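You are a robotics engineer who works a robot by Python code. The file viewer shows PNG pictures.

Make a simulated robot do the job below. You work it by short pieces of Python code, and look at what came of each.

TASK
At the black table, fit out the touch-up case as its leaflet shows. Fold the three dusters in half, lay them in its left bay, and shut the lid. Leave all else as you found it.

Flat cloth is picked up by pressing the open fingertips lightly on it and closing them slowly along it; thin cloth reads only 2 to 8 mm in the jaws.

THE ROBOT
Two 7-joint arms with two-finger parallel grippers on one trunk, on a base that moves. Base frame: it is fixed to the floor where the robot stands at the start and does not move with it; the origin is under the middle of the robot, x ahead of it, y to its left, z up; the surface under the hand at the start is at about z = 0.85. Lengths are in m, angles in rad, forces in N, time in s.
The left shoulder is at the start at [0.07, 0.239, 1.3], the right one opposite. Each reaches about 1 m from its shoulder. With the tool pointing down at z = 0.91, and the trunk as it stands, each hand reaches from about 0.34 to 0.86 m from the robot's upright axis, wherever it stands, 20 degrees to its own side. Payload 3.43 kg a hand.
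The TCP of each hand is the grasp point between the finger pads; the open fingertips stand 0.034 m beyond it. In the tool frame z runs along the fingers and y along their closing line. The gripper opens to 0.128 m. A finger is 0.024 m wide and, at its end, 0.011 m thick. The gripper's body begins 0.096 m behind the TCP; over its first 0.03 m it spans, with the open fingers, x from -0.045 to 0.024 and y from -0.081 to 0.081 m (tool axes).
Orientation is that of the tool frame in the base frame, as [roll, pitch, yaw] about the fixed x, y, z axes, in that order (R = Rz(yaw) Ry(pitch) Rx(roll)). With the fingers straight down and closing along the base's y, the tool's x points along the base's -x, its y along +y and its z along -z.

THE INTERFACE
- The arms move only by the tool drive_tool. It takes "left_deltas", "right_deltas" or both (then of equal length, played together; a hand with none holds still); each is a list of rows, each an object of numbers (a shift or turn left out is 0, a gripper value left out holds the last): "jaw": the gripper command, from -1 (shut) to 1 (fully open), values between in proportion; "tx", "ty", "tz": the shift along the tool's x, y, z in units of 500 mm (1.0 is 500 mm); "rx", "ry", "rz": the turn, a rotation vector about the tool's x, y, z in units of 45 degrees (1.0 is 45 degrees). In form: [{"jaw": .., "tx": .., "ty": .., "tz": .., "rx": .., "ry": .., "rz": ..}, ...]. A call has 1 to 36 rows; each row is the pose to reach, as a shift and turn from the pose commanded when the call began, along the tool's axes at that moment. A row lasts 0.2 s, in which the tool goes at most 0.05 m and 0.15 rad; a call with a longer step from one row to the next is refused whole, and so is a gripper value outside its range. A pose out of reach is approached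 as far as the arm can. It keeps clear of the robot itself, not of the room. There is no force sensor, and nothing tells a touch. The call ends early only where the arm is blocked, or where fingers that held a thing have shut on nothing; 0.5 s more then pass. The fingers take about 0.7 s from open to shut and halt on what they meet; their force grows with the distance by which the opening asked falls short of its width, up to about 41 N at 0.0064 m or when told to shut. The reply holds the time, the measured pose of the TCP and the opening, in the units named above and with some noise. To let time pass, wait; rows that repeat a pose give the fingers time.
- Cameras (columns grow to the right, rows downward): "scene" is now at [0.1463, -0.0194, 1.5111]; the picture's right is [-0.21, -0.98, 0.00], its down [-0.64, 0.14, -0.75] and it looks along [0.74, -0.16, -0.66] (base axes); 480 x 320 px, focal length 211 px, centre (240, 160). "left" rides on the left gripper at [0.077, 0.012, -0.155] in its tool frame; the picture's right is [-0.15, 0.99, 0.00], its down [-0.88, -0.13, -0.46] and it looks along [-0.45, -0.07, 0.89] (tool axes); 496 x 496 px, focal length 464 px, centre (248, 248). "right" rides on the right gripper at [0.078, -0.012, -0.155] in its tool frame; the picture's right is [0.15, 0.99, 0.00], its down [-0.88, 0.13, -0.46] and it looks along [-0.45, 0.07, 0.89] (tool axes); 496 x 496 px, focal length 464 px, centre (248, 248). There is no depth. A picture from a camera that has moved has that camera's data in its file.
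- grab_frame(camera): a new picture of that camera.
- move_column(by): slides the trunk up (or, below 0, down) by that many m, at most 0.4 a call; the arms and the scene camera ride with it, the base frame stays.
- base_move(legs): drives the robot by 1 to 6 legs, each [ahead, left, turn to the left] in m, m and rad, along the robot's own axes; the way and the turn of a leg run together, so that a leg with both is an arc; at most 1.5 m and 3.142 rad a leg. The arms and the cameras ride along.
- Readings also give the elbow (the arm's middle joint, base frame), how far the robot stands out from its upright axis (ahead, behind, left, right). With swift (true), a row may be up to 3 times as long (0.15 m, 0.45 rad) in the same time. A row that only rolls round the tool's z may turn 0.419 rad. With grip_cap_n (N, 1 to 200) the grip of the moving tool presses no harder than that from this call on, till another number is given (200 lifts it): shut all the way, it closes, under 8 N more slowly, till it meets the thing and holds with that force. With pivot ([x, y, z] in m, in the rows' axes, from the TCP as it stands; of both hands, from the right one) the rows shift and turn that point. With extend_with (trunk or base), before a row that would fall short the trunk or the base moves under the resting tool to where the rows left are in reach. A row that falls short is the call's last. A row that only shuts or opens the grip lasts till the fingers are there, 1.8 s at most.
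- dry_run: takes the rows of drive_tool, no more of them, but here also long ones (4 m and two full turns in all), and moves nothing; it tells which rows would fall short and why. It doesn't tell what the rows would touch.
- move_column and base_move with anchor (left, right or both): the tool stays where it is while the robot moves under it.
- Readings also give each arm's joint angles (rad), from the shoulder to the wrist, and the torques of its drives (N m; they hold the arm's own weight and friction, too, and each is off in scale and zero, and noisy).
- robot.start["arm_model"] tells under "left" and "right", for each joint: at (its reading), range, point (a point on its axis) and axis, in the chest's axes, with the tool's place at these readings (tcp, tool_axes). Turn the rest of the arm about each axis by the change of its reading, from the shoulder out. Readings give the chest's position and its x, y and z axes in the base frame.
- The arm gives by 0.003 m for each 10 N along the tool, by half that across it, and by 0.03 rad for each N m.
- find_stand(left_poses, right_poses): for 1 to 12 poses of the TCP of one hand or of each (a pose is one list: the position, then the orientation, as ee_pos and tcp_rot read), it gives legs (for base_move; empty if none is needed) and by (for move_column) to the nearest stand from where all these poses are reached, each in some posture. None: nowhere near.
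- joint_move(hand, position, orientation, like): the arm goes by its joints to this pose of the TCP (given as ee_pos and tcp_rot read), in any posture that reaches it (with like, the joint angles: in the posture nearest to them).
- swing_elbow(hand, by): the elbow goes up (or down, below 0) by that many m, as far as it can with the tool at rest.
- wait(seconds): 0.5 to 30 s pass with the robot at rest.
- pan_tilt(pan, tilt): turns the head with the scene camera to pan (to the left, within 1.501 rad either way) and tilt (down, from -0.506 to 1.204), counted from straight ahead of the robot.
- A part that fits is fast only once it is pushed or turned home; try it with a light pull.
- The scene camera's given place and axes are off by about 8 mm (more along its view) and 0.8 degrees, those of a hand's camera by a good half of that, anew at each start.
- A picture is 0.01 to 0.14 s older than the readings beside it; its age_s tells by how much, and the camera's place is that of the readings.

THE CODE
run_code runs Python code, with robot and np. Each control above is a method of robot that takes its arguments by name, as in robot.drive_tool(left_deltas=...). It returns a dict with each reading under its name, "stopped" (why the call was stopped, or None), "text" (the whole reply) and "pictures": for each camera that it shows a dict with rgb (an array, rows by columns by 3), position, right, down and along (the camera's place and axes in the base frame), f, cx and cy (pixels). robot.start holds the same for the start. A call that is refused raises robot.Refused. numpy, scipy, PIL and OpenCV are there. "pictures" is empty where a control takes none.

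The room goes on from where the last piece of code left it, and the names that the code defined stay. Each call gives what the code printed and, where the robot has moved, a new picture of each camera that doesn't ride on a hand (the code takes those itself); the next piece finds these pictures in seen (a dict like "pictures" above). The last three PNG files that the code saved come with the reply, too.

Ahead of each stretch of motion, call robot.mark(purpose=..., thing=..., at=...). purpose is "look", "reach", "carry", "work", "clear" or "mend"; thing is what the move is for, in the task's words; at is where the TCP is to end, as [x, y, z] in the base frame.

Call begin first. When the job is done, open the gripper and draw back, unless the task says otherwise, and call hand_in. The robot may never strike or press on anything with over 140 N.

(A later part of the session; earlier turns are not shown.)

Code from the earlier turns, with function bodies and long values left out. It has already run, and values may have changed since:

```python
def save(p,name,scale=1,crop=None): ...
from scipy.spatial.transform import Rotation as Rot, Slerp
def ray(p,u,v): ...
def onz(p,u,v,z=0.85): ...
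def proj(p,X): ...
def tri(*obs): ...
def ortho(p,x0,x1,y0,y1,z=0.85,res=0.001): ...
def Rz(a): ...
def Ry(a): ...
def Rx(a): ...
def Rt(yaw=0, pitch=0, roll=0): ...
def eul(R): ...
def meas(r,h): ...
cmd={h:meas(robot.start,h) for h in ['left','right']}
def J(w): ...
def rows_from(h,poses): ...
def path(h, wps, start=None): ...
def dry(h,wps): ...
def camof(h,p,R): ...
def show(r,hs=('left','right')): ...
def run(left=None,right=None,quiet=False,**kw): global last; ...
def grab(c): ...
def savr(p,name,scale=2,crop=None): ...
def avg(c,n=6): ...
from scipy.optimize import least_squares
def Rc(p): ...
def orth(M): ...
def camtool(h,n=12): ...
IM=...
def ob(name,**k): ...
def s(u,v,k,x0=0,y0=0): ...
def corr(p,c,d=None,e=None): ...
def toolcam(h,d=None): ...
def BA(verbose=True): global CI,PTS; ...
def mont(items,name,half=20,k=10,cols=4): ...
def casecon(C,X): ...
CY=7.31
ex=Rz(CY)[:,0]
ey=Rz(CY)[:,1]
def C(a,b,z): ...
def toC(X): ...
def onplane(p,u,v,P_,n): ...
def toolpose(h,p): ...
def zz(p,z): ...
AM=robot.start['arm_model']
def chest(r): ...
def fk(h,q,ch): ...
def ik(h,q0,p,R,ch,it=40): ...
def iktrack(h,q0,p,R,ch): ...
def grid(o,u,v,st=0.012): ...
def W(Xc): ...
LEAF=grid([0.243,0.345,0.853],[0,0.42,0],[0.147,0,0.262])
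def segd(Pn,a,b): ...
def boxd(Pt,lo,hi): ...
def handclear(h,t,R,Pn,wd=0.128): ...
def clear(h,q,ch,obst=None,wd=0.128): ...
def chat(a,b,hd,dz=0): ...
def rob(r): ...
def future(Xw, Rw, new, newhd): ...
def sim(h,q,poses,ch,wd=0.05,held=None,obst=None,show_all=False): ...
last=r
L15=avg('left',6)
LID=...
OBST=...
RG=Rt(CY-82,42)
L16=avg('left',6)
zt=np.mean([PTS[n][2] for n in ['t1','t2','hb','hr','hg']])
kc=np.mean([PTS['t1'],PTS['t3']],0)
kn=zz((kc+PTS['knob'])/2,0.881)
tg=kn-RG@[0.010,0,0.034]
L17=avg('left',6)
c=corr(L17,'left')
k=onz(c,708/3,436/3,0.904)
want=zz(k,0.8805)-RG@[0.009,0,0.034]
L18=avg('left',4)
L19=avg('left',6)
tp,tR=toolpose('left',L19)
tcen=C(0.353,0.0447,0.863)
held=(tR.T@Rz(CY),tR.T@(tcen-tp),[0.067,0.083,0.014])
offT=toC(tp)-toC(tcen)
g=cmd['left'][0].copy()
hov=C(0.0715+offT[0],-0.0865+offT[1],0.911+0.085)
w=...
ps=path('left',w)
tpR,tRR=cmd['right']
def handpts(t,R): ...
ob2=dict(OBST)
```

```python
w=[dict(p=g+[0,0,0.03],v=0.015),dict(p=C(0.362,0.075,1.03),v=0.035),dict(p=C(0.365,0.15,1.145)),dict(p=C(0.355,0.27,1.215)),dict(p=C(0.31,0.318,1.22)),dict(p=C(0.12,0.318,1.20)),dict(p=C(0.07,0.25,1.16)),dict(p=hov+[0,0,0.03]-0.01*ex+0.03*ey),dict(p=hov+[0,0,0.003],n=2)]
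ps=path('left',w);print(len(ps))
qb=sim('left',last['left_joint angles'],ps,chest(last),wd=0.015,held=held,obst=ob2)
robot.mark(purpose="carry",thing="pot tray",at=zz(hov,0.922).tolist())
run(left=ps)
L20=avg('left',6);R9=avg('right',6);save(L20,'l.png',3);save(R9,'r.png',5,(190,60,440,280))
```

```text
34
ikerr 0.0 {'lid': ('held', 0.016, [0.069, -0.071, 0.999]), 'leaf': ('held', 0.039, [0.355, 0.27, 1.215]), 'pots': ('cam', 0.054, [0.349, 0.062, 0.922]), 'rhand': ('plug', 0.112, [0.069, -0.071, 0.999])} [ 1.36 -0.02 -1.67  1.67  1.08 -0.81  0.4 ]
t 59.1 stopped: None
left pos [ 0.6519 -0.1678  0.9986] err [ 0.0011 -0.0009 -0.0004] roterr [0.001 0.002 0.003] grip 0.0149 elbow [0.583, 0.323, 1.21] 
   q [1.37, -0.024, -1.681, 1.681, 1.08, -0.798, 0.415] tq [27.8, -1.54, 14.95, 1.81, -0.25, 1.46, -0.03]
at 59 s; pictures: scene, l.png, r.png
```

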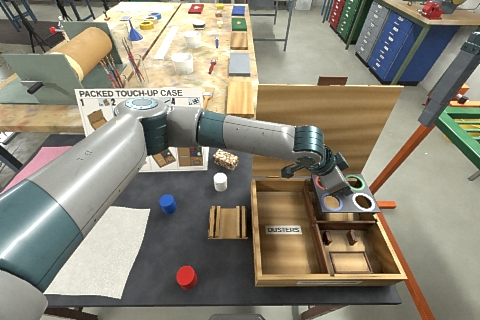

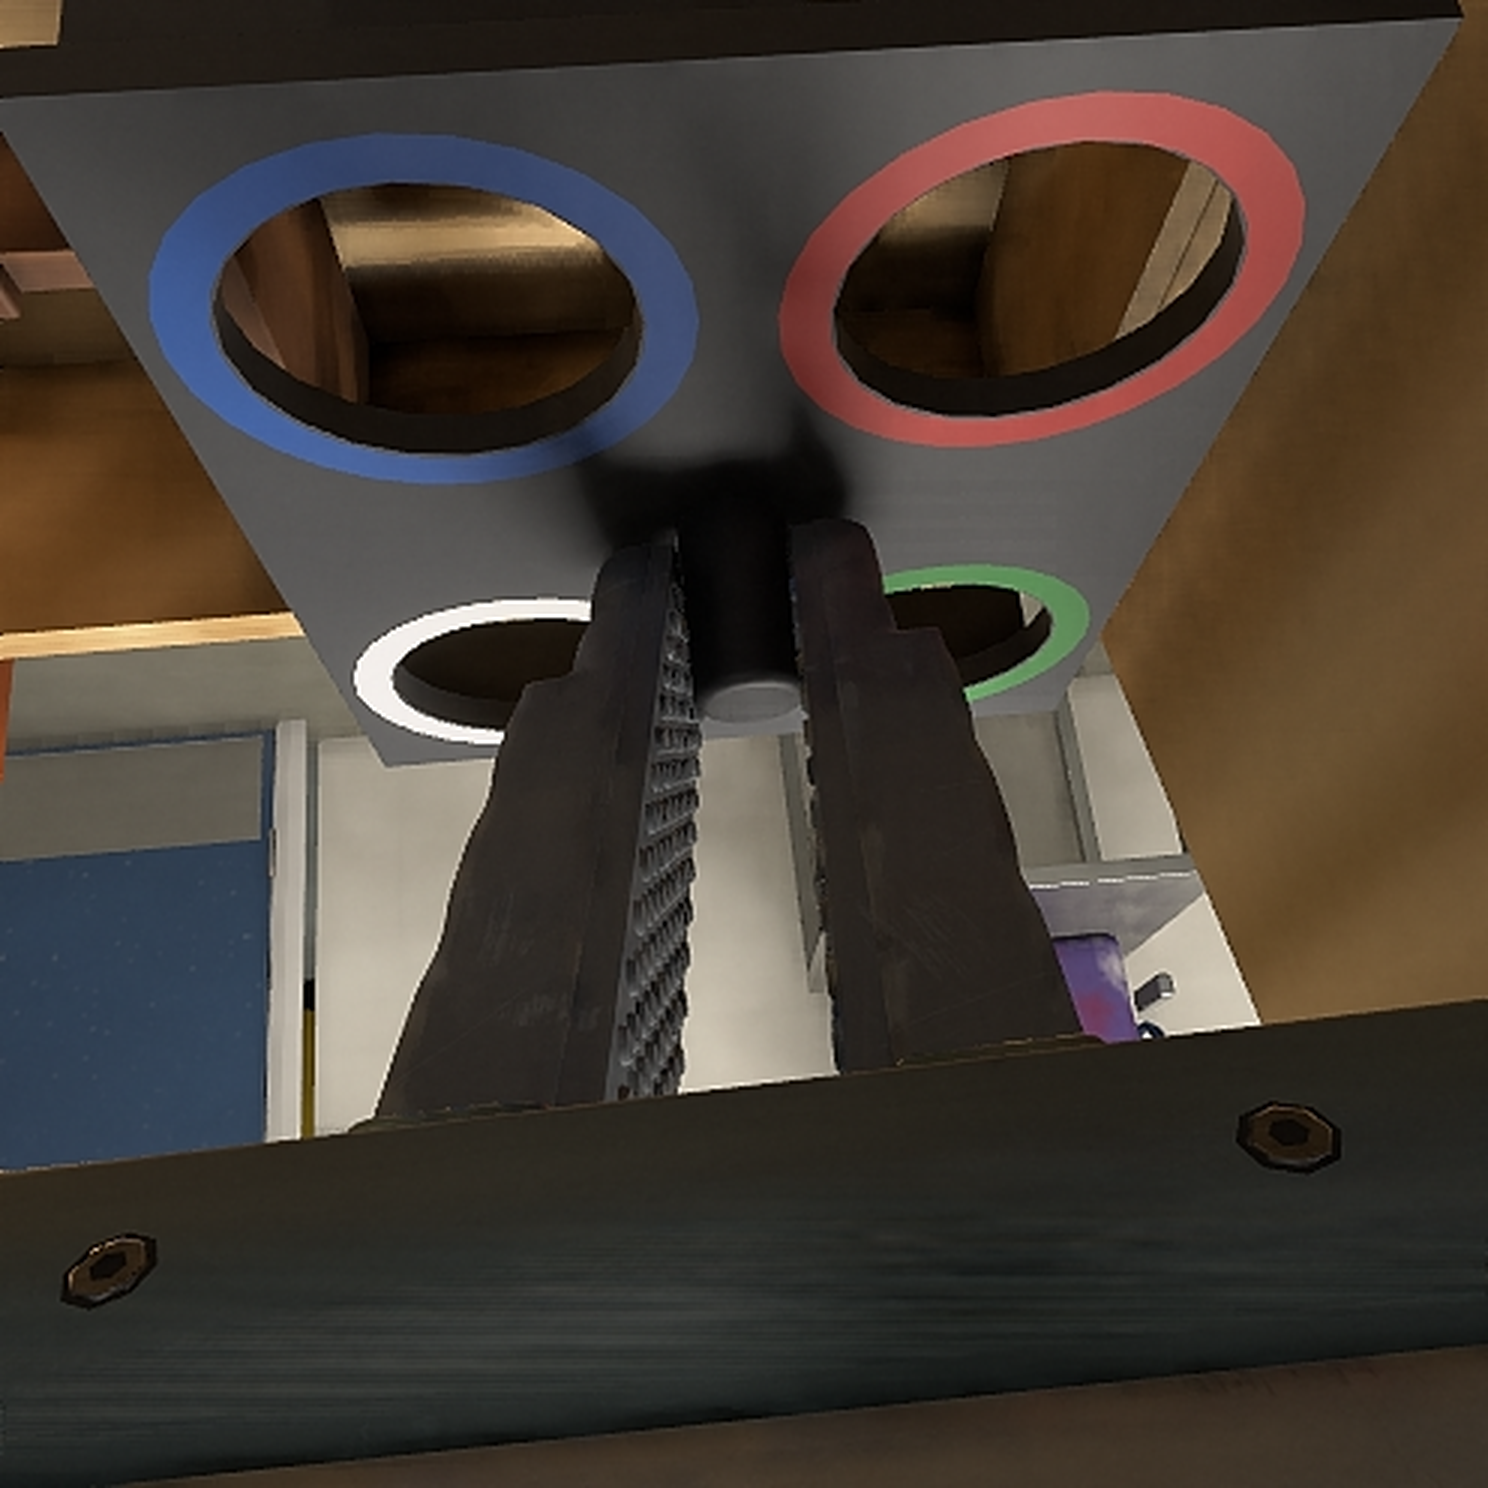

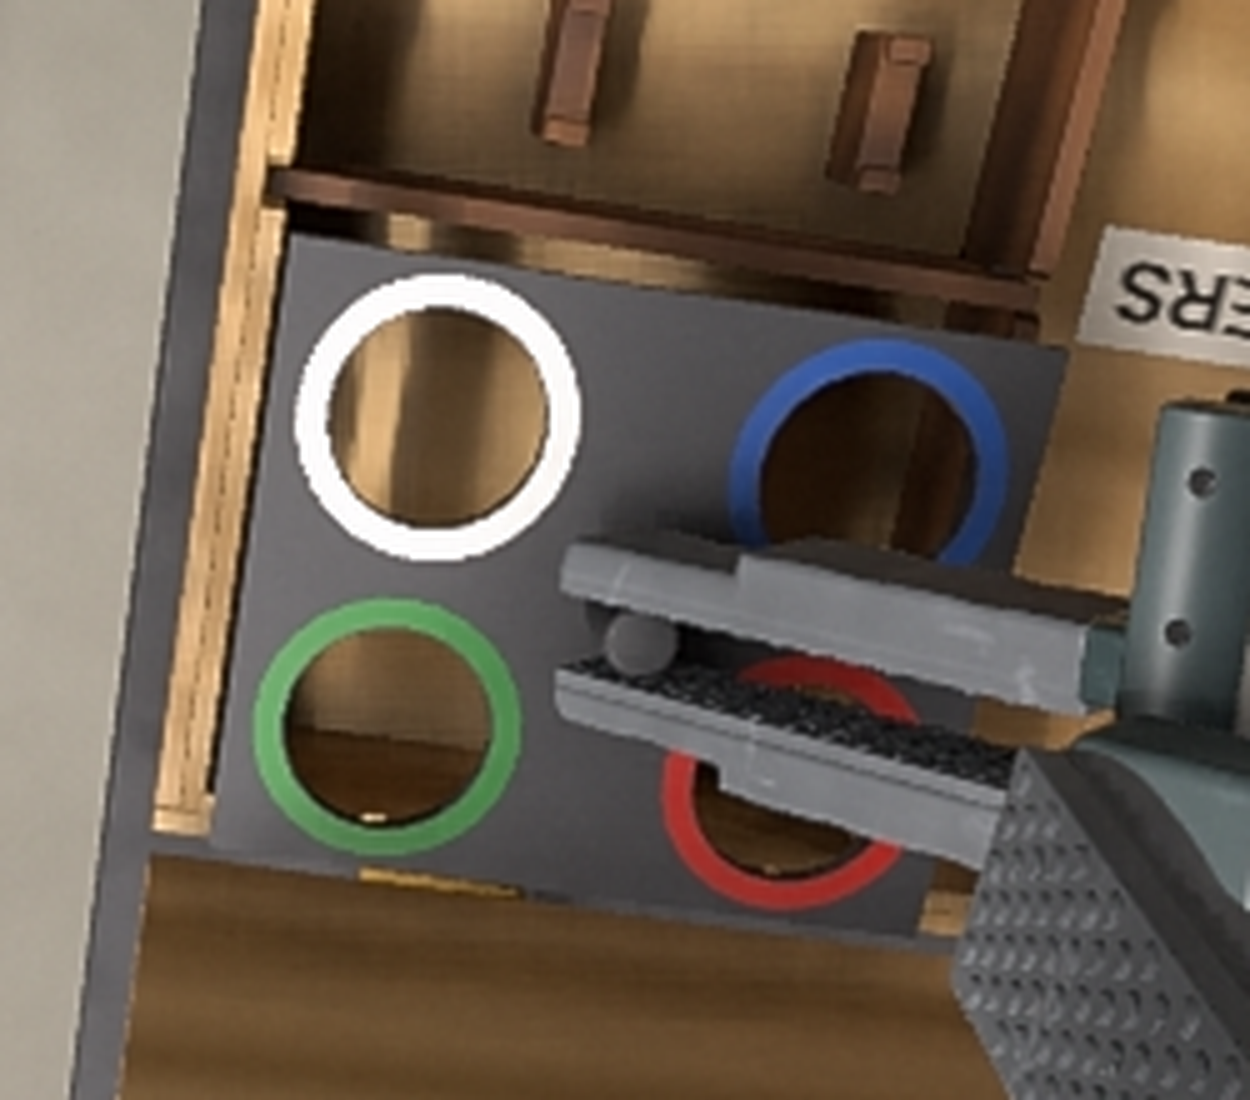

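```python
IM['R9']=(R9,'right')
f5=lambda u,v:s(u,v,5,190,60)
ob('lab3',R9=f5(1107,226));ob('lab4',R9=f5(1076,341));ob('cBR',R9=f5(151,829));ob('rest2f',R9=f5(564,131));ob('rest1n',R9=f5(908,50));ob('rest1f',R9=f5(878,181))
BA(False)
c=CI['R9'];print(toC(c['position']))
print('tray',[toC(onz(c,*f5(*uv),0.9635)) for uv in [(291,233),(1066,349),(208,846),(917,940)]])
print('short div back edge',[toC(onz(c,*f5(*uv),0.915)) for uv in [(283,198),(650,251),(1035,305)]])
print('walls',[toC(onz(c,*f5(*uv),0.926)) for uv in [(288,210),(213,797),(932,893)]])
print('long div right edge',[toC(onz(c,*f5(*uv),0.915)) for uv in [(1036,268),(1097,0)]])
c=CI['R8'];print('R8',[toC(onz(c,u/3,v/3,z)) for u,v,z in [(692,657,0.926),(1092,706,0.926),(1094,700,0.915),(1177,371,0.915),(1140,357,0.915),(745,299,0.915)]])
tp,tR=toolpose('left',L20);print(toC(tp),toC(tp+tR@held[1]),Rot.from_matrix(Rz(CY).T@tR@held[0]).as_rotvec())
```

```text
[-0.0389 -0.1807  1.4511]
tray [array([ 0.0067, -0.1685,  0.9635]), array([ 0.0067, -0.0069,  0.9635]), array([ 0.1395, -0.168 ,  0.9635]), array([ 0.1396, -0.005 ,  0.9635])]
short div back edge [array([ 0.0041, -0.1701,  0.915 ]), array([ 0.0036, -0.0875,  0.915 ]), array([0.0028, 0.0008, 0.915 ])]
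walls [array([ 0.0055, -0.1689,  0.926 ]), array([ 0.1407, -0.1674,  0.926 ]), array([0.1408, 0.0091, 0.926 ])]
long div right edge [array([-0.0051, -0.0011,  0.915 ]), array([-0.061 , -0.0028,  0.915 ])]
R8 [array([ 0.1408, -0.1687,  0.926 ]), array([ 0.1389, -0.0057,  0.926 ]), array([ 0.1399, -0.0019,  0.915 ]), array([ 0.0064, -0.0024,  0.915 ]), array([ 0.0034, -0.0175,  0.915 ]), array([ 0.004 , -0.1671,  0.915 ])]
[ 0.0709 -0.0715  0.9987] [ 0.0729 -0.0874  0.9505] [0.0012 0.0009 0.0019]
at 59 s; pictures: none, as the robot has not moved
```

```python
p1=cmd['left'][0]-0.001*ex+0.0014*ey
r=run(left=[dict(p=zz(p1,0.994)),dict(p=zz(p1,0.950),v=0.008)])
L21=avg('left',3);R10=avg('right',3)
d=np.abs(np.asarray(L21['rgb'])[30:150,50:230]-np.asarray(L20['rgb'])[30:150,50:230]).mean()
if r['left_ee_pos'][2]-0.950<0.002 and not r['stopped']:
    r=run(left=[dict(p=zz(p1,0.927),v=0.008),dict(p=zz(p1,0.920),v=0.004)])
L22=avg('left',6);R11=avg('right',6);save(L22,'l.png',2);save(R11,'r.png',5,(190,60,440,280))
```

```text
t 60.9 stopped: None
left pos [ 0.6503 -0.1666  0.95  ] err [ 0.0007 -0.001   0.    ] roterr [0.001 0.    0.003] grip 0.0149 elbow [0.575, 0.3209, 1.176] 
   q [1.29, -0.026, -1.719, 1.637, 1.011, -0.757, 0.396] tq [26.92, -2.88, 14.0, 1.9, -0.43, 1.34, -0.06]
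t 62.1 stopped: None
left pos [ 0.6504 -0.1664  0.9221] err [ 0.0008 -0.0008  0.0021] roterr [ 0.002 -0.002  0.004] grip 0.0149 elbow [0.569, 0.319, 1.157] 
   q [1.244, -0.028, -1.738, 1.6, 0.981, -0.726, 0.375] tq [23.96, -2.02, 11.89, 1.55, -0.28, 1.08, -0.08]
at 62 s; pictures: scene, l.png, r.png
```

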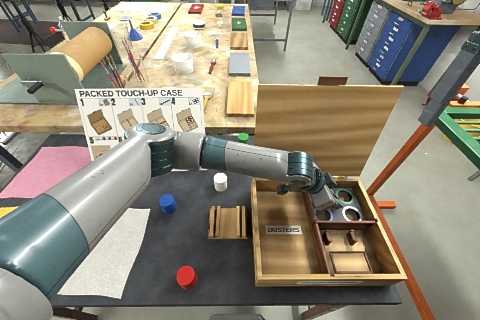

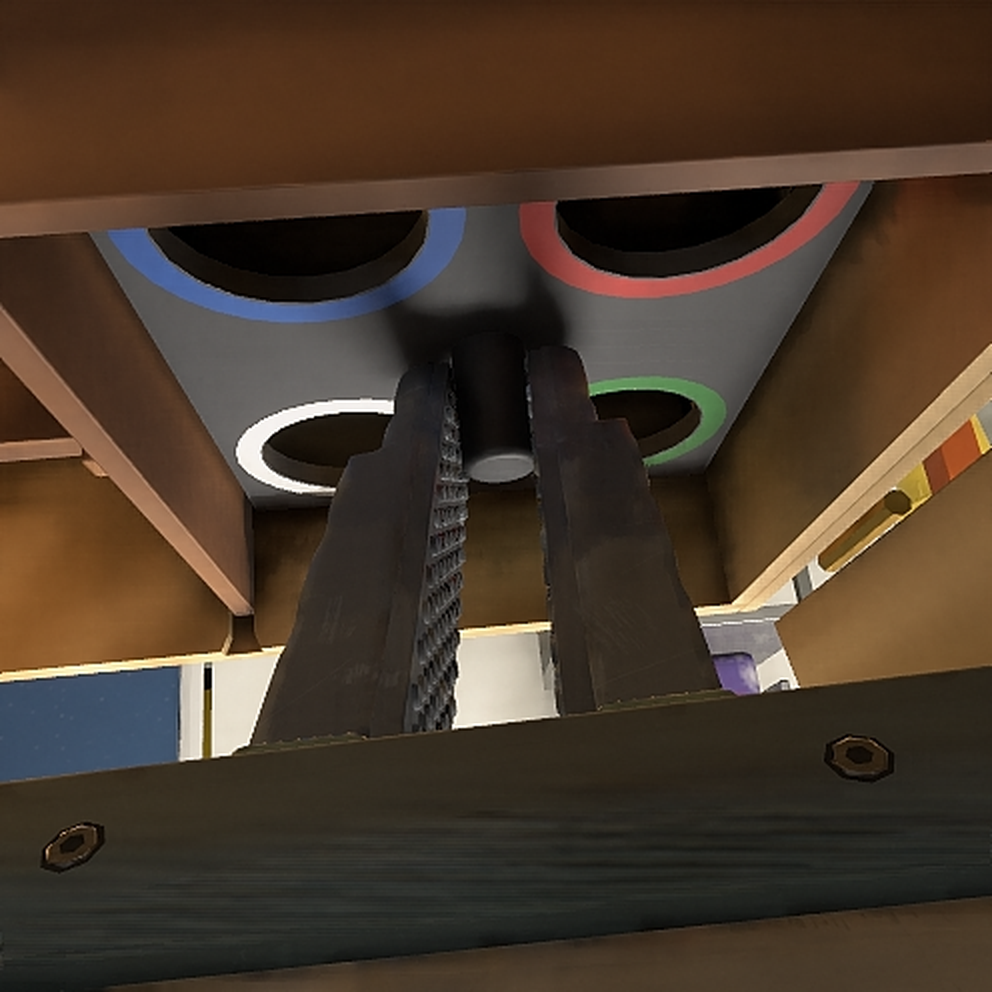

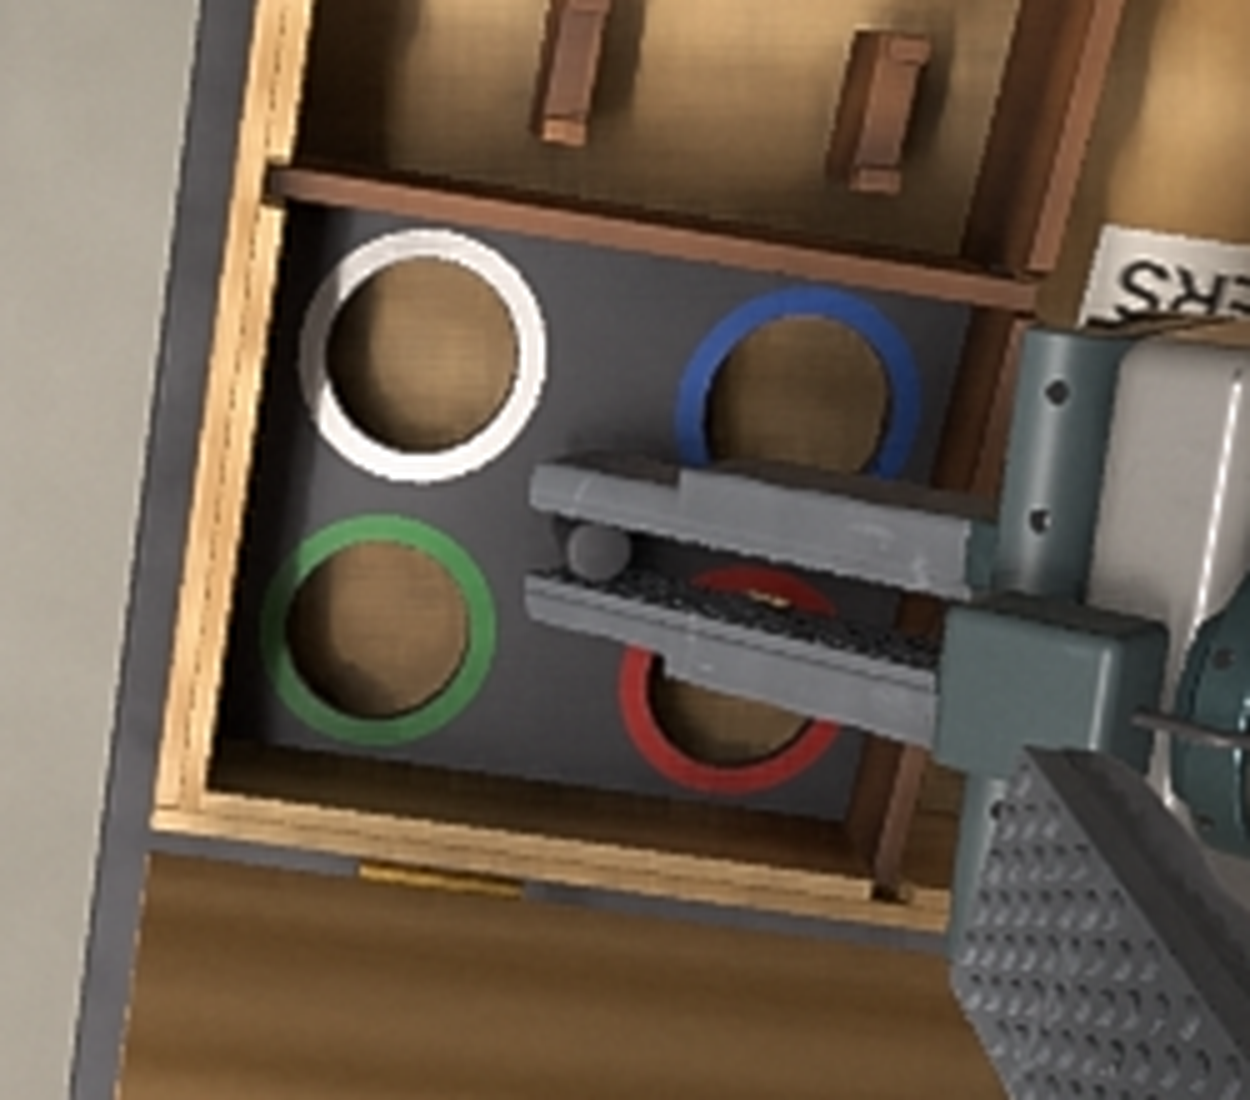

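```python
from scipy.ndimage import map_coordinates, gaussian_filter
def fitcirc(c,X,r,span=0.004,arc=None,n=72,fixr=False,draw=None,iters=2):
    img=gaussian_filter(np.asarray(c['rgb'],float),(0.6,0.6,0));X=np.array(X,float)
    for it in range(iters):
        th=np.radians(np.linspace(0,360,n,endpoint=False) if arc is None else np.concatenate([np.linspace(a,b,max(4,int(n*(b-a)/360))) for a,b in arc]))
        rr=np.linspace(r-span,r+span,41);E=[]
        for t in th:
            d=np.cos(t)*ex+np.sin(t)*ey;uv=proj(c,X+rr[:,None]*d)-0.5
            if uv.min()<1 or uv[:,0].max()>img.shape[1]-2 or uv[:,1].max()>img.shape[0]-2: continue
            v=np.stack([map_coordinates(img[...,k],[uv[:,1],uv[:,0]],order=1) for k in range(3)],1)
            gm=np.linalg.norm(np.gradient(v,axis=0),axis=1);gm=np.convolve(gm,np.ones(3)/3,'same');i=gm.argmax()
            lo,hi=max(0,i-4),min(41,i+5);wg=np.maximum(gm[lo:hi]-0.5*gm[i],0)
            E.append(X+d*(rr[lo:hi]@wg/wg.sum()))
        E=np.array(E)
        f=lambda x:np.linalg.norm(E[:,:2]-x[:2],axis=1)-(r if fixr else x[2])
        sol=least_squares(f,[X[0],X[1],r],loss='cauchy',f_scale=0.0004,x_scale=0.001);X[:2]=sol.x[:2]
        if not fixr: r=sol.x[2]
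        span=min(span,0.0025)
    return X,r,float(np.median(np.abs(sol.fun)))
for im in ['L0','L2','L3','L6']:
    X,r_,e=fitcirc(CI[im],zz(PTS['white'],0.903),0.021);print('white',im,toC(X),r_,e)
X,r_,e=fitcirc(CI['L0'],zz(PTS['blue'],0.903),0.021);print('blue',toC(X),r_,e)
X,r_,e=fitcirc(CI['L0'],zz(PTS['green'],0.903),0.021);print('green',toC(X),r_,e)
X,r_,e=fitcirc(CI['L3'],zz(PTS['white'],0.85),0.02,arc=[(120,240)]);print('white bottom',toC(X),r_,e)
IM['R11']=(R11,'right');ob('lab3',R11=f5(1105,224));ob('cBR',R11=f5(150,827));ob('rest2f',R11=f5(564,130));ob('rest1n',R11=f5(905,49));ob('rest1f',R11=f5(876,180));BA(False)
for n,(a,b) in dict(white=(0.038,-0.131),green=(0.106,-0.131),blue=(0.038,-0.04)).items():
    X,r_,e=fitcirc(CI['R11'],C(a,b,0.887),0.023,span=0.003);X2,r2,e2=fitcirc(CI['R11'],C(a,b,0.887),0.030,span=0.003);print('hole',n,toC(X),r_,e,toC(X2),r2)
tc=toolcam('left')
for uv in [(507,351),(556,357),(570,424),(597,423),(612,470),(640,585),(672,695)]: print(onplane(tc,uv[0]/2,uv[1]/2,[0.012,0,0],np.array([1.,0,0])))
tp,tR=toolpose('left',L15)
for uv in [(522,257),(545,248),(587,305),(560,331),(288,360),(330,366),(300,305)]: print('hand',((onplane(CI['S4'],uv[0]/3,uv[1]/3,tp-0.02*tR[:,1],tR[:,1])-tp)@tR))
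```

```text
white L0 [0.1682 0.288  0.903 ] 0.021842025300154166 0.00010265002937973576
white L2 [0.1684 0.2876 0.903 ] 0.021846478431588223 0.00018768014056311406
white L3 [0.1683 0.2882 0.903 ] 0.021871485213416794 0.00010913716671326519
white L6 [0.1681 0.2878 0.903 ] 0.021814760975082243 0.00016737602165801772
blue [0.0787 0.4531 0.903 ] 0.021688048603052554 0.00012000333710674403
green [0.3822 0.2051 0.903 ] 0.02149738340156197 0.00016428830723537804
white bottom [0.1695 0.2884 0.85  ] 0.022210885459626187 0.0001115235081813274
hole white [ 0.0377 -0.1309  0.887 ] 0.02314414039935108 0.00010782046632864736 [ 0.038  -0.1311  0.887 ] 0.029467905905381963
hole green [ 0.1055 -0.1309  0.887 ] 0.023052138986708135 0.00023870270601556408 [ 0.1058 -0.131   0.887 ] 0.029439217089294263
hole blue [ 0.0367 -0.04    0.887 ] 0.022000828150284212 0.0004715735383584909 [ 0.0382 -0.0392  0.887 ] 0.02963339992808205
[0.012  0.0042 0.0335]
[0.012  0.0141 0.025 ]
[ 0.012   0.0143 -0.0107]
[ 0.012   0.0187 -0.0119]
[ 0.012   0.0191 -0.0304]
[ 0.012   0.0188 -0.0623]
[ 0.012   0.0191 -0.0826]
hand [-0.0428 -0.02   -0.1505]
hand [-0.0549 -0.02   -0.1469]
hand [-0.0508 -0.02   -0.1066]
hand [-0.0289 -0.02   -0.1037]
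hand [ 0.0825 -0.02   -0.1825]
hand [ 0.0722 -0.02   -0.1674]
hand [ 0.0528 -0.02   -0.1981]
at 62 s; pictures: none, as the robot has not moved
```

```python
def handclear(h,t,R,Pn,wd=0.128):
    Pt=(Pn-t)@R;sg=1 if h=='left' else -1
    return dict(fing=min(boxd(Pt,[-.013,wd/2,-.1],[.013,wd/2+0.016,.034]).min(),boxd(Pt,[-.013,-wd/2-0.016,-.1],[.013,-wd/2,.034]).min()),
      body=boxd(Pt,[-.045,-.081,-.16],[.026,.081,-.096]).min(),cam=boxd(Pt,[.02,sg*.012-.025,-.2],[.105,sg*.012+.025,-.14]).min(),
      plug=boxd(Pt,[-.065,-.035,-.17],[0,.035,-.10]).min())
OBST={'lid':W(LID),'leaf':W(LEAF)}
RP=Rt(CY,15)
def potgrip(X,R,z=0.8845): return zz(X,z)-R@[0.003,0,0.033]
HOLE={'white':C(0.038,-0.131,0.887),'green':C(0.106,-0.131,0.887),'blue':C(0.038,-0.040,0.887),'red':C(0.106,-0.040,0.887)}
g=potgrip(C(0.1683,0.288,0),RP)
p1=cmd['left'][0].copy()
w0=[dict(p=zz(p1,0.922),j=J(0.032)),dict(n=1)]
w=[dict(p=zz(p1,0.97)+0.01*ey,v=0.03),dict(p=C(0.05,0.02,1.02),R=Rt(CY-60,34)),dict(p=C(0.09,0.24,1.03),R=Rt(CY-10,18),j=J(0.066)),dict(p=g+[0,0,0.07]-0.01*ex,R=RP),dict(p=g+[0,0,0.035],v=0.035),dict(p=g,v=0.02)]
ps=path('left',w0+w);print(len(ps))
qb=sim('left',last['left_joint angles'],ps,chest(last),wd=0.066,show_all=True)
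```

```text
20
[ 0.068 -0.069  0.922] 0.0 {'lid': ('body', 0.027), 'leaf': ('fore', 0.229)} [ 1.2 -0.  -1.7  1.6  1.  -0.7  0.4]
[ 0.068 -0.069  0.922] 0.0 {'lid': ('body', 0.027), 'leaf': ('fore', 0.229)} [ 1.2 -0.  -1.7  1.6  1.  -0.7  0.4]
[ 0.068 -0.064  0.946] 0.0 {'lid': ('body', 0.032), 'leaf': ('fore', 0.234)} [ 1.3 -0.  -1.7  1.6  1.  -0.7  0.4]
[ 0.068 -0.059  0.97 ] 0.0 {'lid': ('fing', 0.035), 'leaf': ('fore', 0.24)} [ 1.3  0.  -1.7  1.7  1.  -0.8  0.4]
[ 0.062 -0.033  0.987] 0.0 {'lid': ('fing', 0.044), 'leaf': ('fore', 0.251)} [ 1.3  0.  -1.7  1.8  0.9 -0.9  0.6]
[ 0.056 -0.006  1.003] 0.0 {'lid': ('fing', 0.052), 'leaf': ('upper', 0.258)} [ 1.4  0.1 -1.6  1.9  0.9 -1.1  0.8]
[0.05 0.02 1.02] 0.0 {'lid': ('fing', 0.061), 'leaf': ('upper', 0.261)} [ 1.4  0.1 -1.6  2.   0.9 -1.2  1. ]
[0.056 0.051 1.021] 0.0 {'lid': ('fing', 0.056), 'leaf': ('upper', 0.262)} [ 1.4  0.1 -1.6  2.   0.9 -1.3  1.1]
[0.061 0.083 1.023] 0.0 {'lid': ('fing', 0.053), 'leaf': ('upper', 0.263)} [ 1.4  0.2 -1.6  2.1  0.9 -1.4  1.2]
[0.067 0.114 1.024] 0.0 {'lid': ('fing', 0.05), 'leaf': ('upper', 0.266)} [ 1.4  0.2 -1.6  2.1  1.  -1.4  1.3]
[0.073 0.146 1.026] 0.0 {'lid': ('fing', 0.048), 'leaf': ('fing', 0.248)} [ 1.4  0.2 -1.6  2.1  1.  -1.5  1.3]
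[0.079 0.177 1.027] 0.0 {'lid': ('fing', 0.055), 'leaf': ('fing', 0.223)} [ 1.4  0.3 -1.5  2.1  1.  -1.6  1.4]
[0.084 0.209 1.029] 0.0 {'lid': ('fing', 0.071), 'leaf': ('fing', 0.203)} [ 1.4  0.3 -1.5  2.1  1.1 -1.6  1.5]
[0.09 0.24 1.03] 0.0 {'lid': ('fing', 0.065), 'leaf': ('fing', 0.189)} [ 1.4  0.4 -1.5  2.1  1.1 -1.6  1.6]
[0.121 0.264 1.009] 0.0 {'lid': ('fing', 0.041), 'leaf': ('fing', 0.149)} [ 1.4  0.4 -1.5  2.1  1.1 -1.6  1.5]
[0.153 0.288 0.987] 0.0 {'lid': ('body', 0.033), 'leaf': ('fing', 0.112)} [ 1.4  0.5 -1.5  2.   1.1 -1.6  1.5]
[0.158 0.288 0.97 ] 0.0 {'lid': ('body', 0.028), 'leaf': ('fing', 0.099)} [ 1.3  0.4 -1.5  1.9  1.1 -1.5  1.5]
[0.163 0.288 0.952] 0.0 {'lid': ('body', 0.026), 'leaf': ('fing', 0.086)} [ 1.3  0.4 -1.6  1.9  1.1 -1.5  1.5]
[0.163 0.288 0.935] 0.0 {'lid': ('body', 0.026), 'leaf': ('fing', 0.078)} [ 1.3  0.4 -1.6  1.9  1.  -1.5  1.5]
[0.163 0.288 0.917] 0.0 {'lid': ('body', 0.026), 'leaf': ('fing', 0.069)} [ 1.3  0.4 -1.6  1.9  1.  -1.5  1.5]
ikerr 0.0001 {'lid': ('body', 0.026, [0.163, 0.288, 0.952]), 'leaf': ('fing', 0.069, [0.163, 0.288, 0.917])} [ 1.26  0.44 -1.59  1.87  1.   -1.48  1.47]
at 62 s; pictures: none, as the robot has not moved
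```

```python
robot.mark(purpose="clear",thing="pot tray",at=zz(p1,0.97).tolist())
run(left=w0,quiet=True)
robot.mark(purpose="reach",thing="white pot",at=g.tolist())
run(left=w)
La=avg('left',4);save(La,'a.png',2)
X,r_,e=fitcirc(corr(La,'left'),C(0.1683,0.288,0.903),0.022,arc=[(130,230),(-40,40)]);tp,tR=toolpose('left',La);print(toC(X),r_,e,(X-tp)@tR,toC(tp))
R12=avg('right',6);save(R12,'r.png',5,(190,60,440,280))
```

```text
t 67.5 stopped: None
left pos [0.6994 0.2006 0.9169] err [ 0.0018 -0.0001 -0.0003] roterr [ 0.003  0.004 -0.002] grip 0.066 elbow [0.523, 0.512, 1.176] 
   q [1.26, 0.44, -1.587, 1.878, 0.997, -1.484, 1.471] tq [26.36, 0.61, 12.12, 1.79, -0.32, 0.25, -0.09]
[0.1678 0.2882 0.903 ] 0.0216007229119035 0.00012704836507372932 [0.0005 0.001  0.0146] [0.1646 0.2872 0.9172]
at 68 s; pictures: scene, a.png, r.png
```

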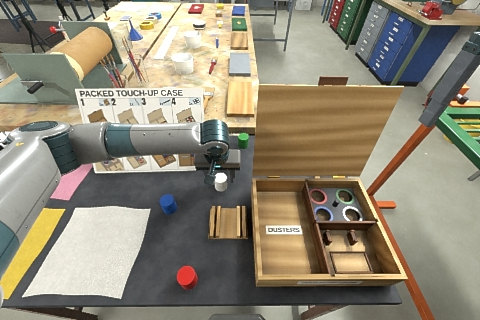

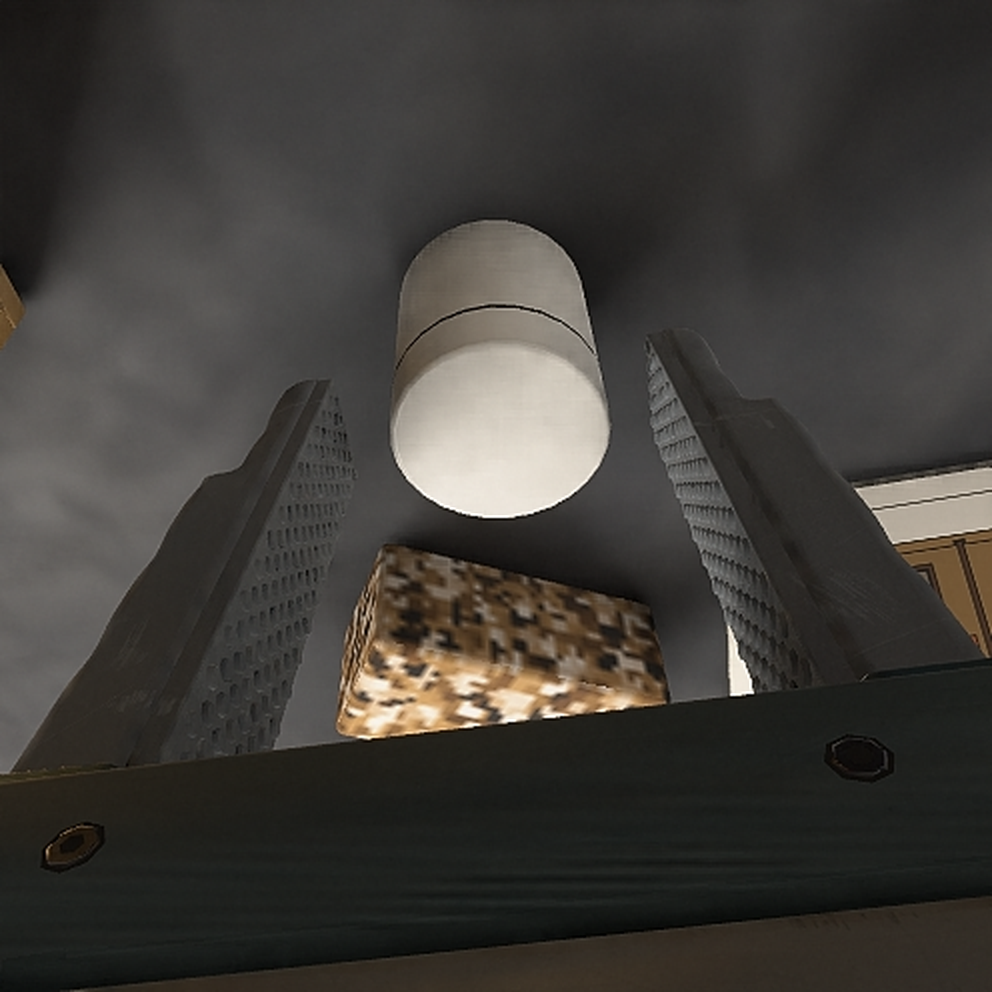

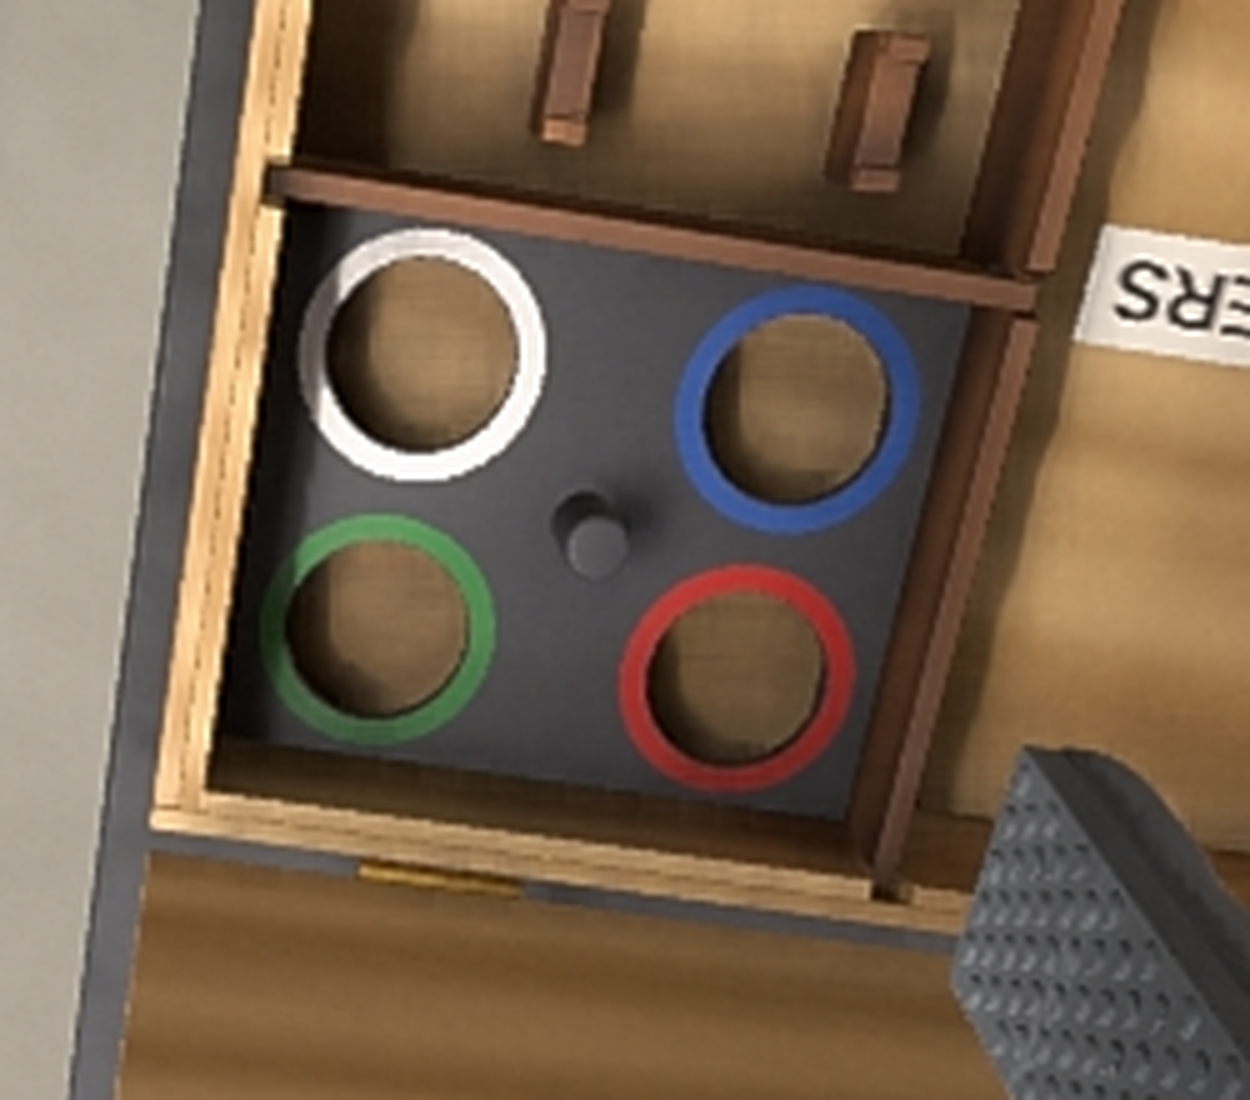

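```python
def inhand(p):
    c=corr(p,'left');tp,tR=toolpose('left',p)
    return c,tp,tR
run(left=[dict(j=-1,n=2)],grip_cap_n=25)
La=avg('left',5);c,tp,tR=inhand(La)
X,r_,e=fitcirc(c,zz(C(0.1683,0.288,0),0.85),0.022,arc=[(115,245)],fixr=True,span=0.003);bot=(X-tp)@tR;print('bottom in tool',bot,e,toC(X))
def hovpose(hole,bot,R,zb): return zz(hole,zb)-R@bot
hv=hovpose(HOLE['white'],bot,RP,0.894)
g=cmd['left'][0].copy()
w=[dict(p=g+[0,0,0.04]-0.005*ex,v=0.03),dict(p=C(0.10,0.25,1.015)),dict(p=zz(hv,1.015)+0.03*ey),dict(p=zz(hv,0.995),v=0.03),dict(p=hv,v=0.02)]
ps=path('left',w);qb=sim('left',last['left_joint angles'],ps,chest(last),wd=0.044)
robot.mark(purpose="carry",thing="white pot",at=(hv-[0,0,0.033]).tolist())
run(left=ps,right=[dict(p=C(0.0,-0.33,1.31),v=0.03)])
Lb=avg('left',8);save(Lb,'l.png',3)
```

```text
t 69.1 stopped: None
left pos [0.6995 0.2004 0.9169] err [ 0.0019 -0.0003 -0.0003] roterr [ 0.001  0.002 -0.002] grip 0.0427 elbow [0.525, 0.512, 1.181] 
   q [1.274, 0.438, -1.606, 1.878, 1.002, -1.471, 1.482] tq [25.01, 0.02, 12.18, 1.6, -0.21, 0.35, -0.06]
bottom in tool [0.0134 0.0002 0.066 ] 5.134878867645194e-05 [0.1689 0.287  0.85  ]
ikerr 0.1414 {'lid': ('fing', 0.01, [0.034, -0.131, 0.995]), 'leaf': ('fing', 0.083, [0.16, 0.288, 0.937])} [ 1.25 -0.37 -1.58  1.16  1.   -1.64  1.69]
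t 73.1 stopped: None
left pos [ 0.6234 -0.171   1.015 ] err [0.0002 0.0605 0.0538] roterr [-0.     0.002 -0.002] grip 0.0427 elbow [0.56, 0.163, 1.233] 
   q [1.395, -0.405, -1.557, 1.396, 1.138, -1.679, 1.778] tq [23.99, -3.07, 13.11, 0.56, -0.24, 0.05, -0.03]
right pos [ 0.616  -0.4339  1.3097] err [ 0.0011 -0.0009 -0.0003] roterr [0.    0.002 0.   ] grip 0.1279 elbow [0.336, -0.552, 1.441] 
   q [-0.246, 1.89, 0.627, 1.745, -1.157, 1.939, -2.766] tq [7.77, 24.26, 5.62, -3.83, 0.0, 0.07, 0.13]
at 73 s; pictures: scene, l.png
```

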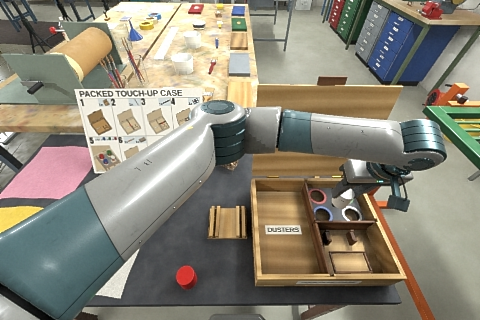

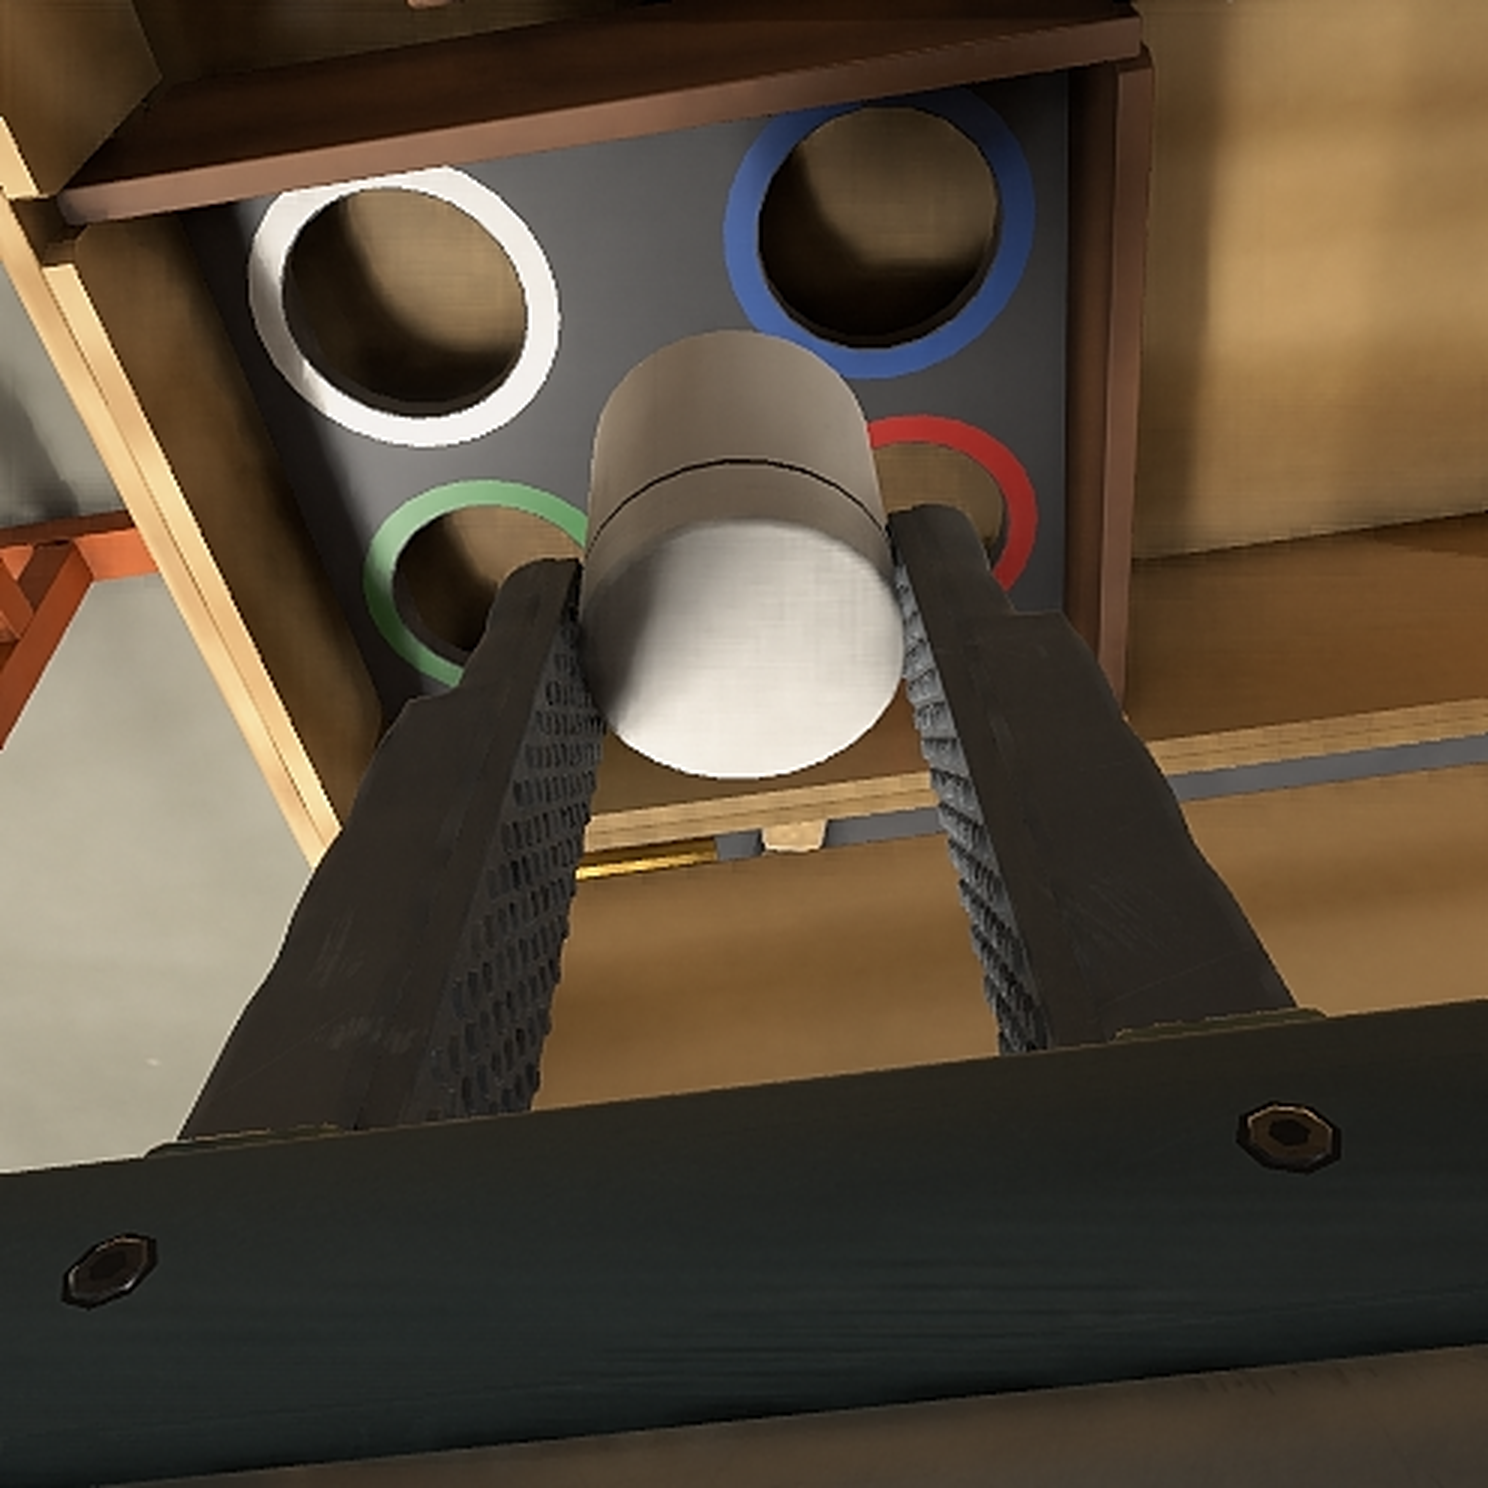

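```python
print(last['text'][:600])
c,tp,tR=inhand(Lb);cmd['left']=(tp.copy(),RP.copy())
q=np.array(last['left_joint angles']);ch=chest(last)
def iknull(h,q0,p,R,ch,n=60):
    out=[];rg=np.array(AM[h]['range'])
    q,e=ik(h,q0,p,R,ch,100)
    for _ in range(n):
        qq,e=ik(h,np.clip(q0+np.random.randn(7)*0.4,rg[:,0],rg[:,1]),p,R,ch,60)
        if e<3e-4: out.append(qq)
    return out
for yaw in [0,-20,-40,-60,-90]:
    R_=Rt(CY+yaw,15)
    for hn in ['white','green']:
        for zb in [0.945,0.861]:
            p=hovpose(HOLE[hn],bot,R_,zb);qq,e=iktrack('left',q,p,R_,ch);print(yaw,hn,zb,round(e,4),qq.round(2),clear('left',qq,ch,wd=0.047)['lid'])
sol=iknull('left',q,hovpose(HOLE['white'],bot,RP,0.861),RP,ch,25)
for s_ in sol[:12]: print(s_.round(2),fk('left',s_,ch)[2][3].round(2))
dry('left',[dict(p=zz(hv,1.015)),dict(p=hv-[0,0,0.033])])
```

```text
t: 73.1
left_ee_pos: [0.6234, -0.171, 1.015]
left_tcp_rot: [3.142, 0.26, -3.012]
left_grip_width: 0.0427
left_joint angles: [1.395, -0.405, -1.557, 1.396, 1.138, -1.679, 1.778]
left_joint torques: [23.99, -3.07, 13.11, 0.56, -0.24, 0.05, -0.03]
left_elbow: [0.56, 0.163, 1.233]
left hand out of reach, approached as far as the arm can: row 13 (row 13: joint 2 at its end (1 is at the shoulder); short by 0.032 m and 0.0 rad)
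right_ee_pos: [0.616, -0.4339, 1.3097]
right_tcp_rot: [3.14, -0.089, -3.012]
right_grip_width: 0.1279
right_joint angles: [-0.246, 1.89, 0.627, 1.745, -1.157, 1.939, -2.766]
r
0 white 0.945 0.1335 [ 1.39 -0.37 -1.57  1.2   1.14 -1.64  1.73] ('fing', 0.016)
0 white 0.861 0.1391 [ 1.19 -0.37 -1.6   1.13  0.94 -1.61  1.67] ('plug', 0.018)
0 green 0.945 0.1426 [ 1.42 -0.37 -1.57  1.    1.16 -1.56  1.54] ('fing', 0.0)
0 green 0.861 0.1558 [ 1.24 -0.37 -1.59  0.92  0.99 -1.5   1.51] ('wrist', -0.013)
-20 white 0.945 0.0939 [ 1.4  -0.37 -1.57  1.26  1.14 -1.55  1.4 ] ('fing', 0.036)
-20 white 0.861 0.0971 [ 1.21 -0.37 -1.62  1.2   0.97 -1.51  1.35] ('plug', 0.037)
-20 green 0.945 0.0996 [ 1.42 -0.37 -1.57  1.06  1.18 -1.48  1.22] ('fing', 0.0)
-20 green 0.861 0.1107 [ 1.25 -0.37 -1.6   0.99  1.03 -1.41  1.18] ('fing', 0.0)
-40 white 0.945 0.0567 [ 1.41 -0.37 -1.58  1.3   1.18 -1.46  1.06] ('fing', 0.048)
-40 white 0.861 0.0589 [ 1.24 -0.37 -1.64  1.24  1.04 -1.4   1.02] ('body', 0.039)
-40 green 0.945 0.062 [ 1.42 -0.37 -1.56  1.1   1.22 -1.4   0.87] ('fing', 0.0)
-40 green 0.861 0.0723 [ 1.27 -0.37 -1.61  1.03  1.1  -1.33  0.83] ('fing', 0.0)
-60 white 0.945 0.027 [ 1.41 -0.37 -1.58  1.31  1.25 -1.38  0.68] ('body', 0.061)
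-60 white 0.861 0.0302 [ 1.27 -0.37 -1.66  1.24  1.14 -1.3   0.65] ('body', 0.041)
-60 green 0.945 0.0358 [ 1.42 -0.37 -1.56  1.1   1.3  -1.34  0.48] ('fing', 0.0)
-60 green 0.861 0.0467 [ 1.28 -0.37 -1.62  1.02  1.2  -1.25  0.44] ('fing', 0.0)
-90 white 0.945 0.009 [ 1.41 -0.37 -1.56  1.25  1.39 -1.33  0.06] ('body', 0.066)
-90 white 0.861 0.0153 [ 1.3  -0.37 -1.66  1.18  1.32 -1.22  0.03] ('body', 0.043)
-90 green 0.945 0.0311 [ 1.42 -0.37 -1.54  1.01  1.45 -1.32 -0.16] ('fing', 0.0)
-90 green 0.861 0.0454 [ 1.29 -0.37 -1.61  0.93  1.37 -1.22 -0.21] ('fing', 0.0)
left hand would fall short: row 1, 2, 3, 4 (row 1: joint 2 at its end (1 is at the shoulder); short by 0.03 m and 0.0 rad; no clear posture reaches the last pose from here; it does with the base -0.071 m ahead and -0.071 to the left; it does with the tool turned by [-0.244, -0.035, -0.07] rad about the base axes; with extend_with the robot looks for a place from which the rows are in reach)
at 73 s; pictures: scene
```

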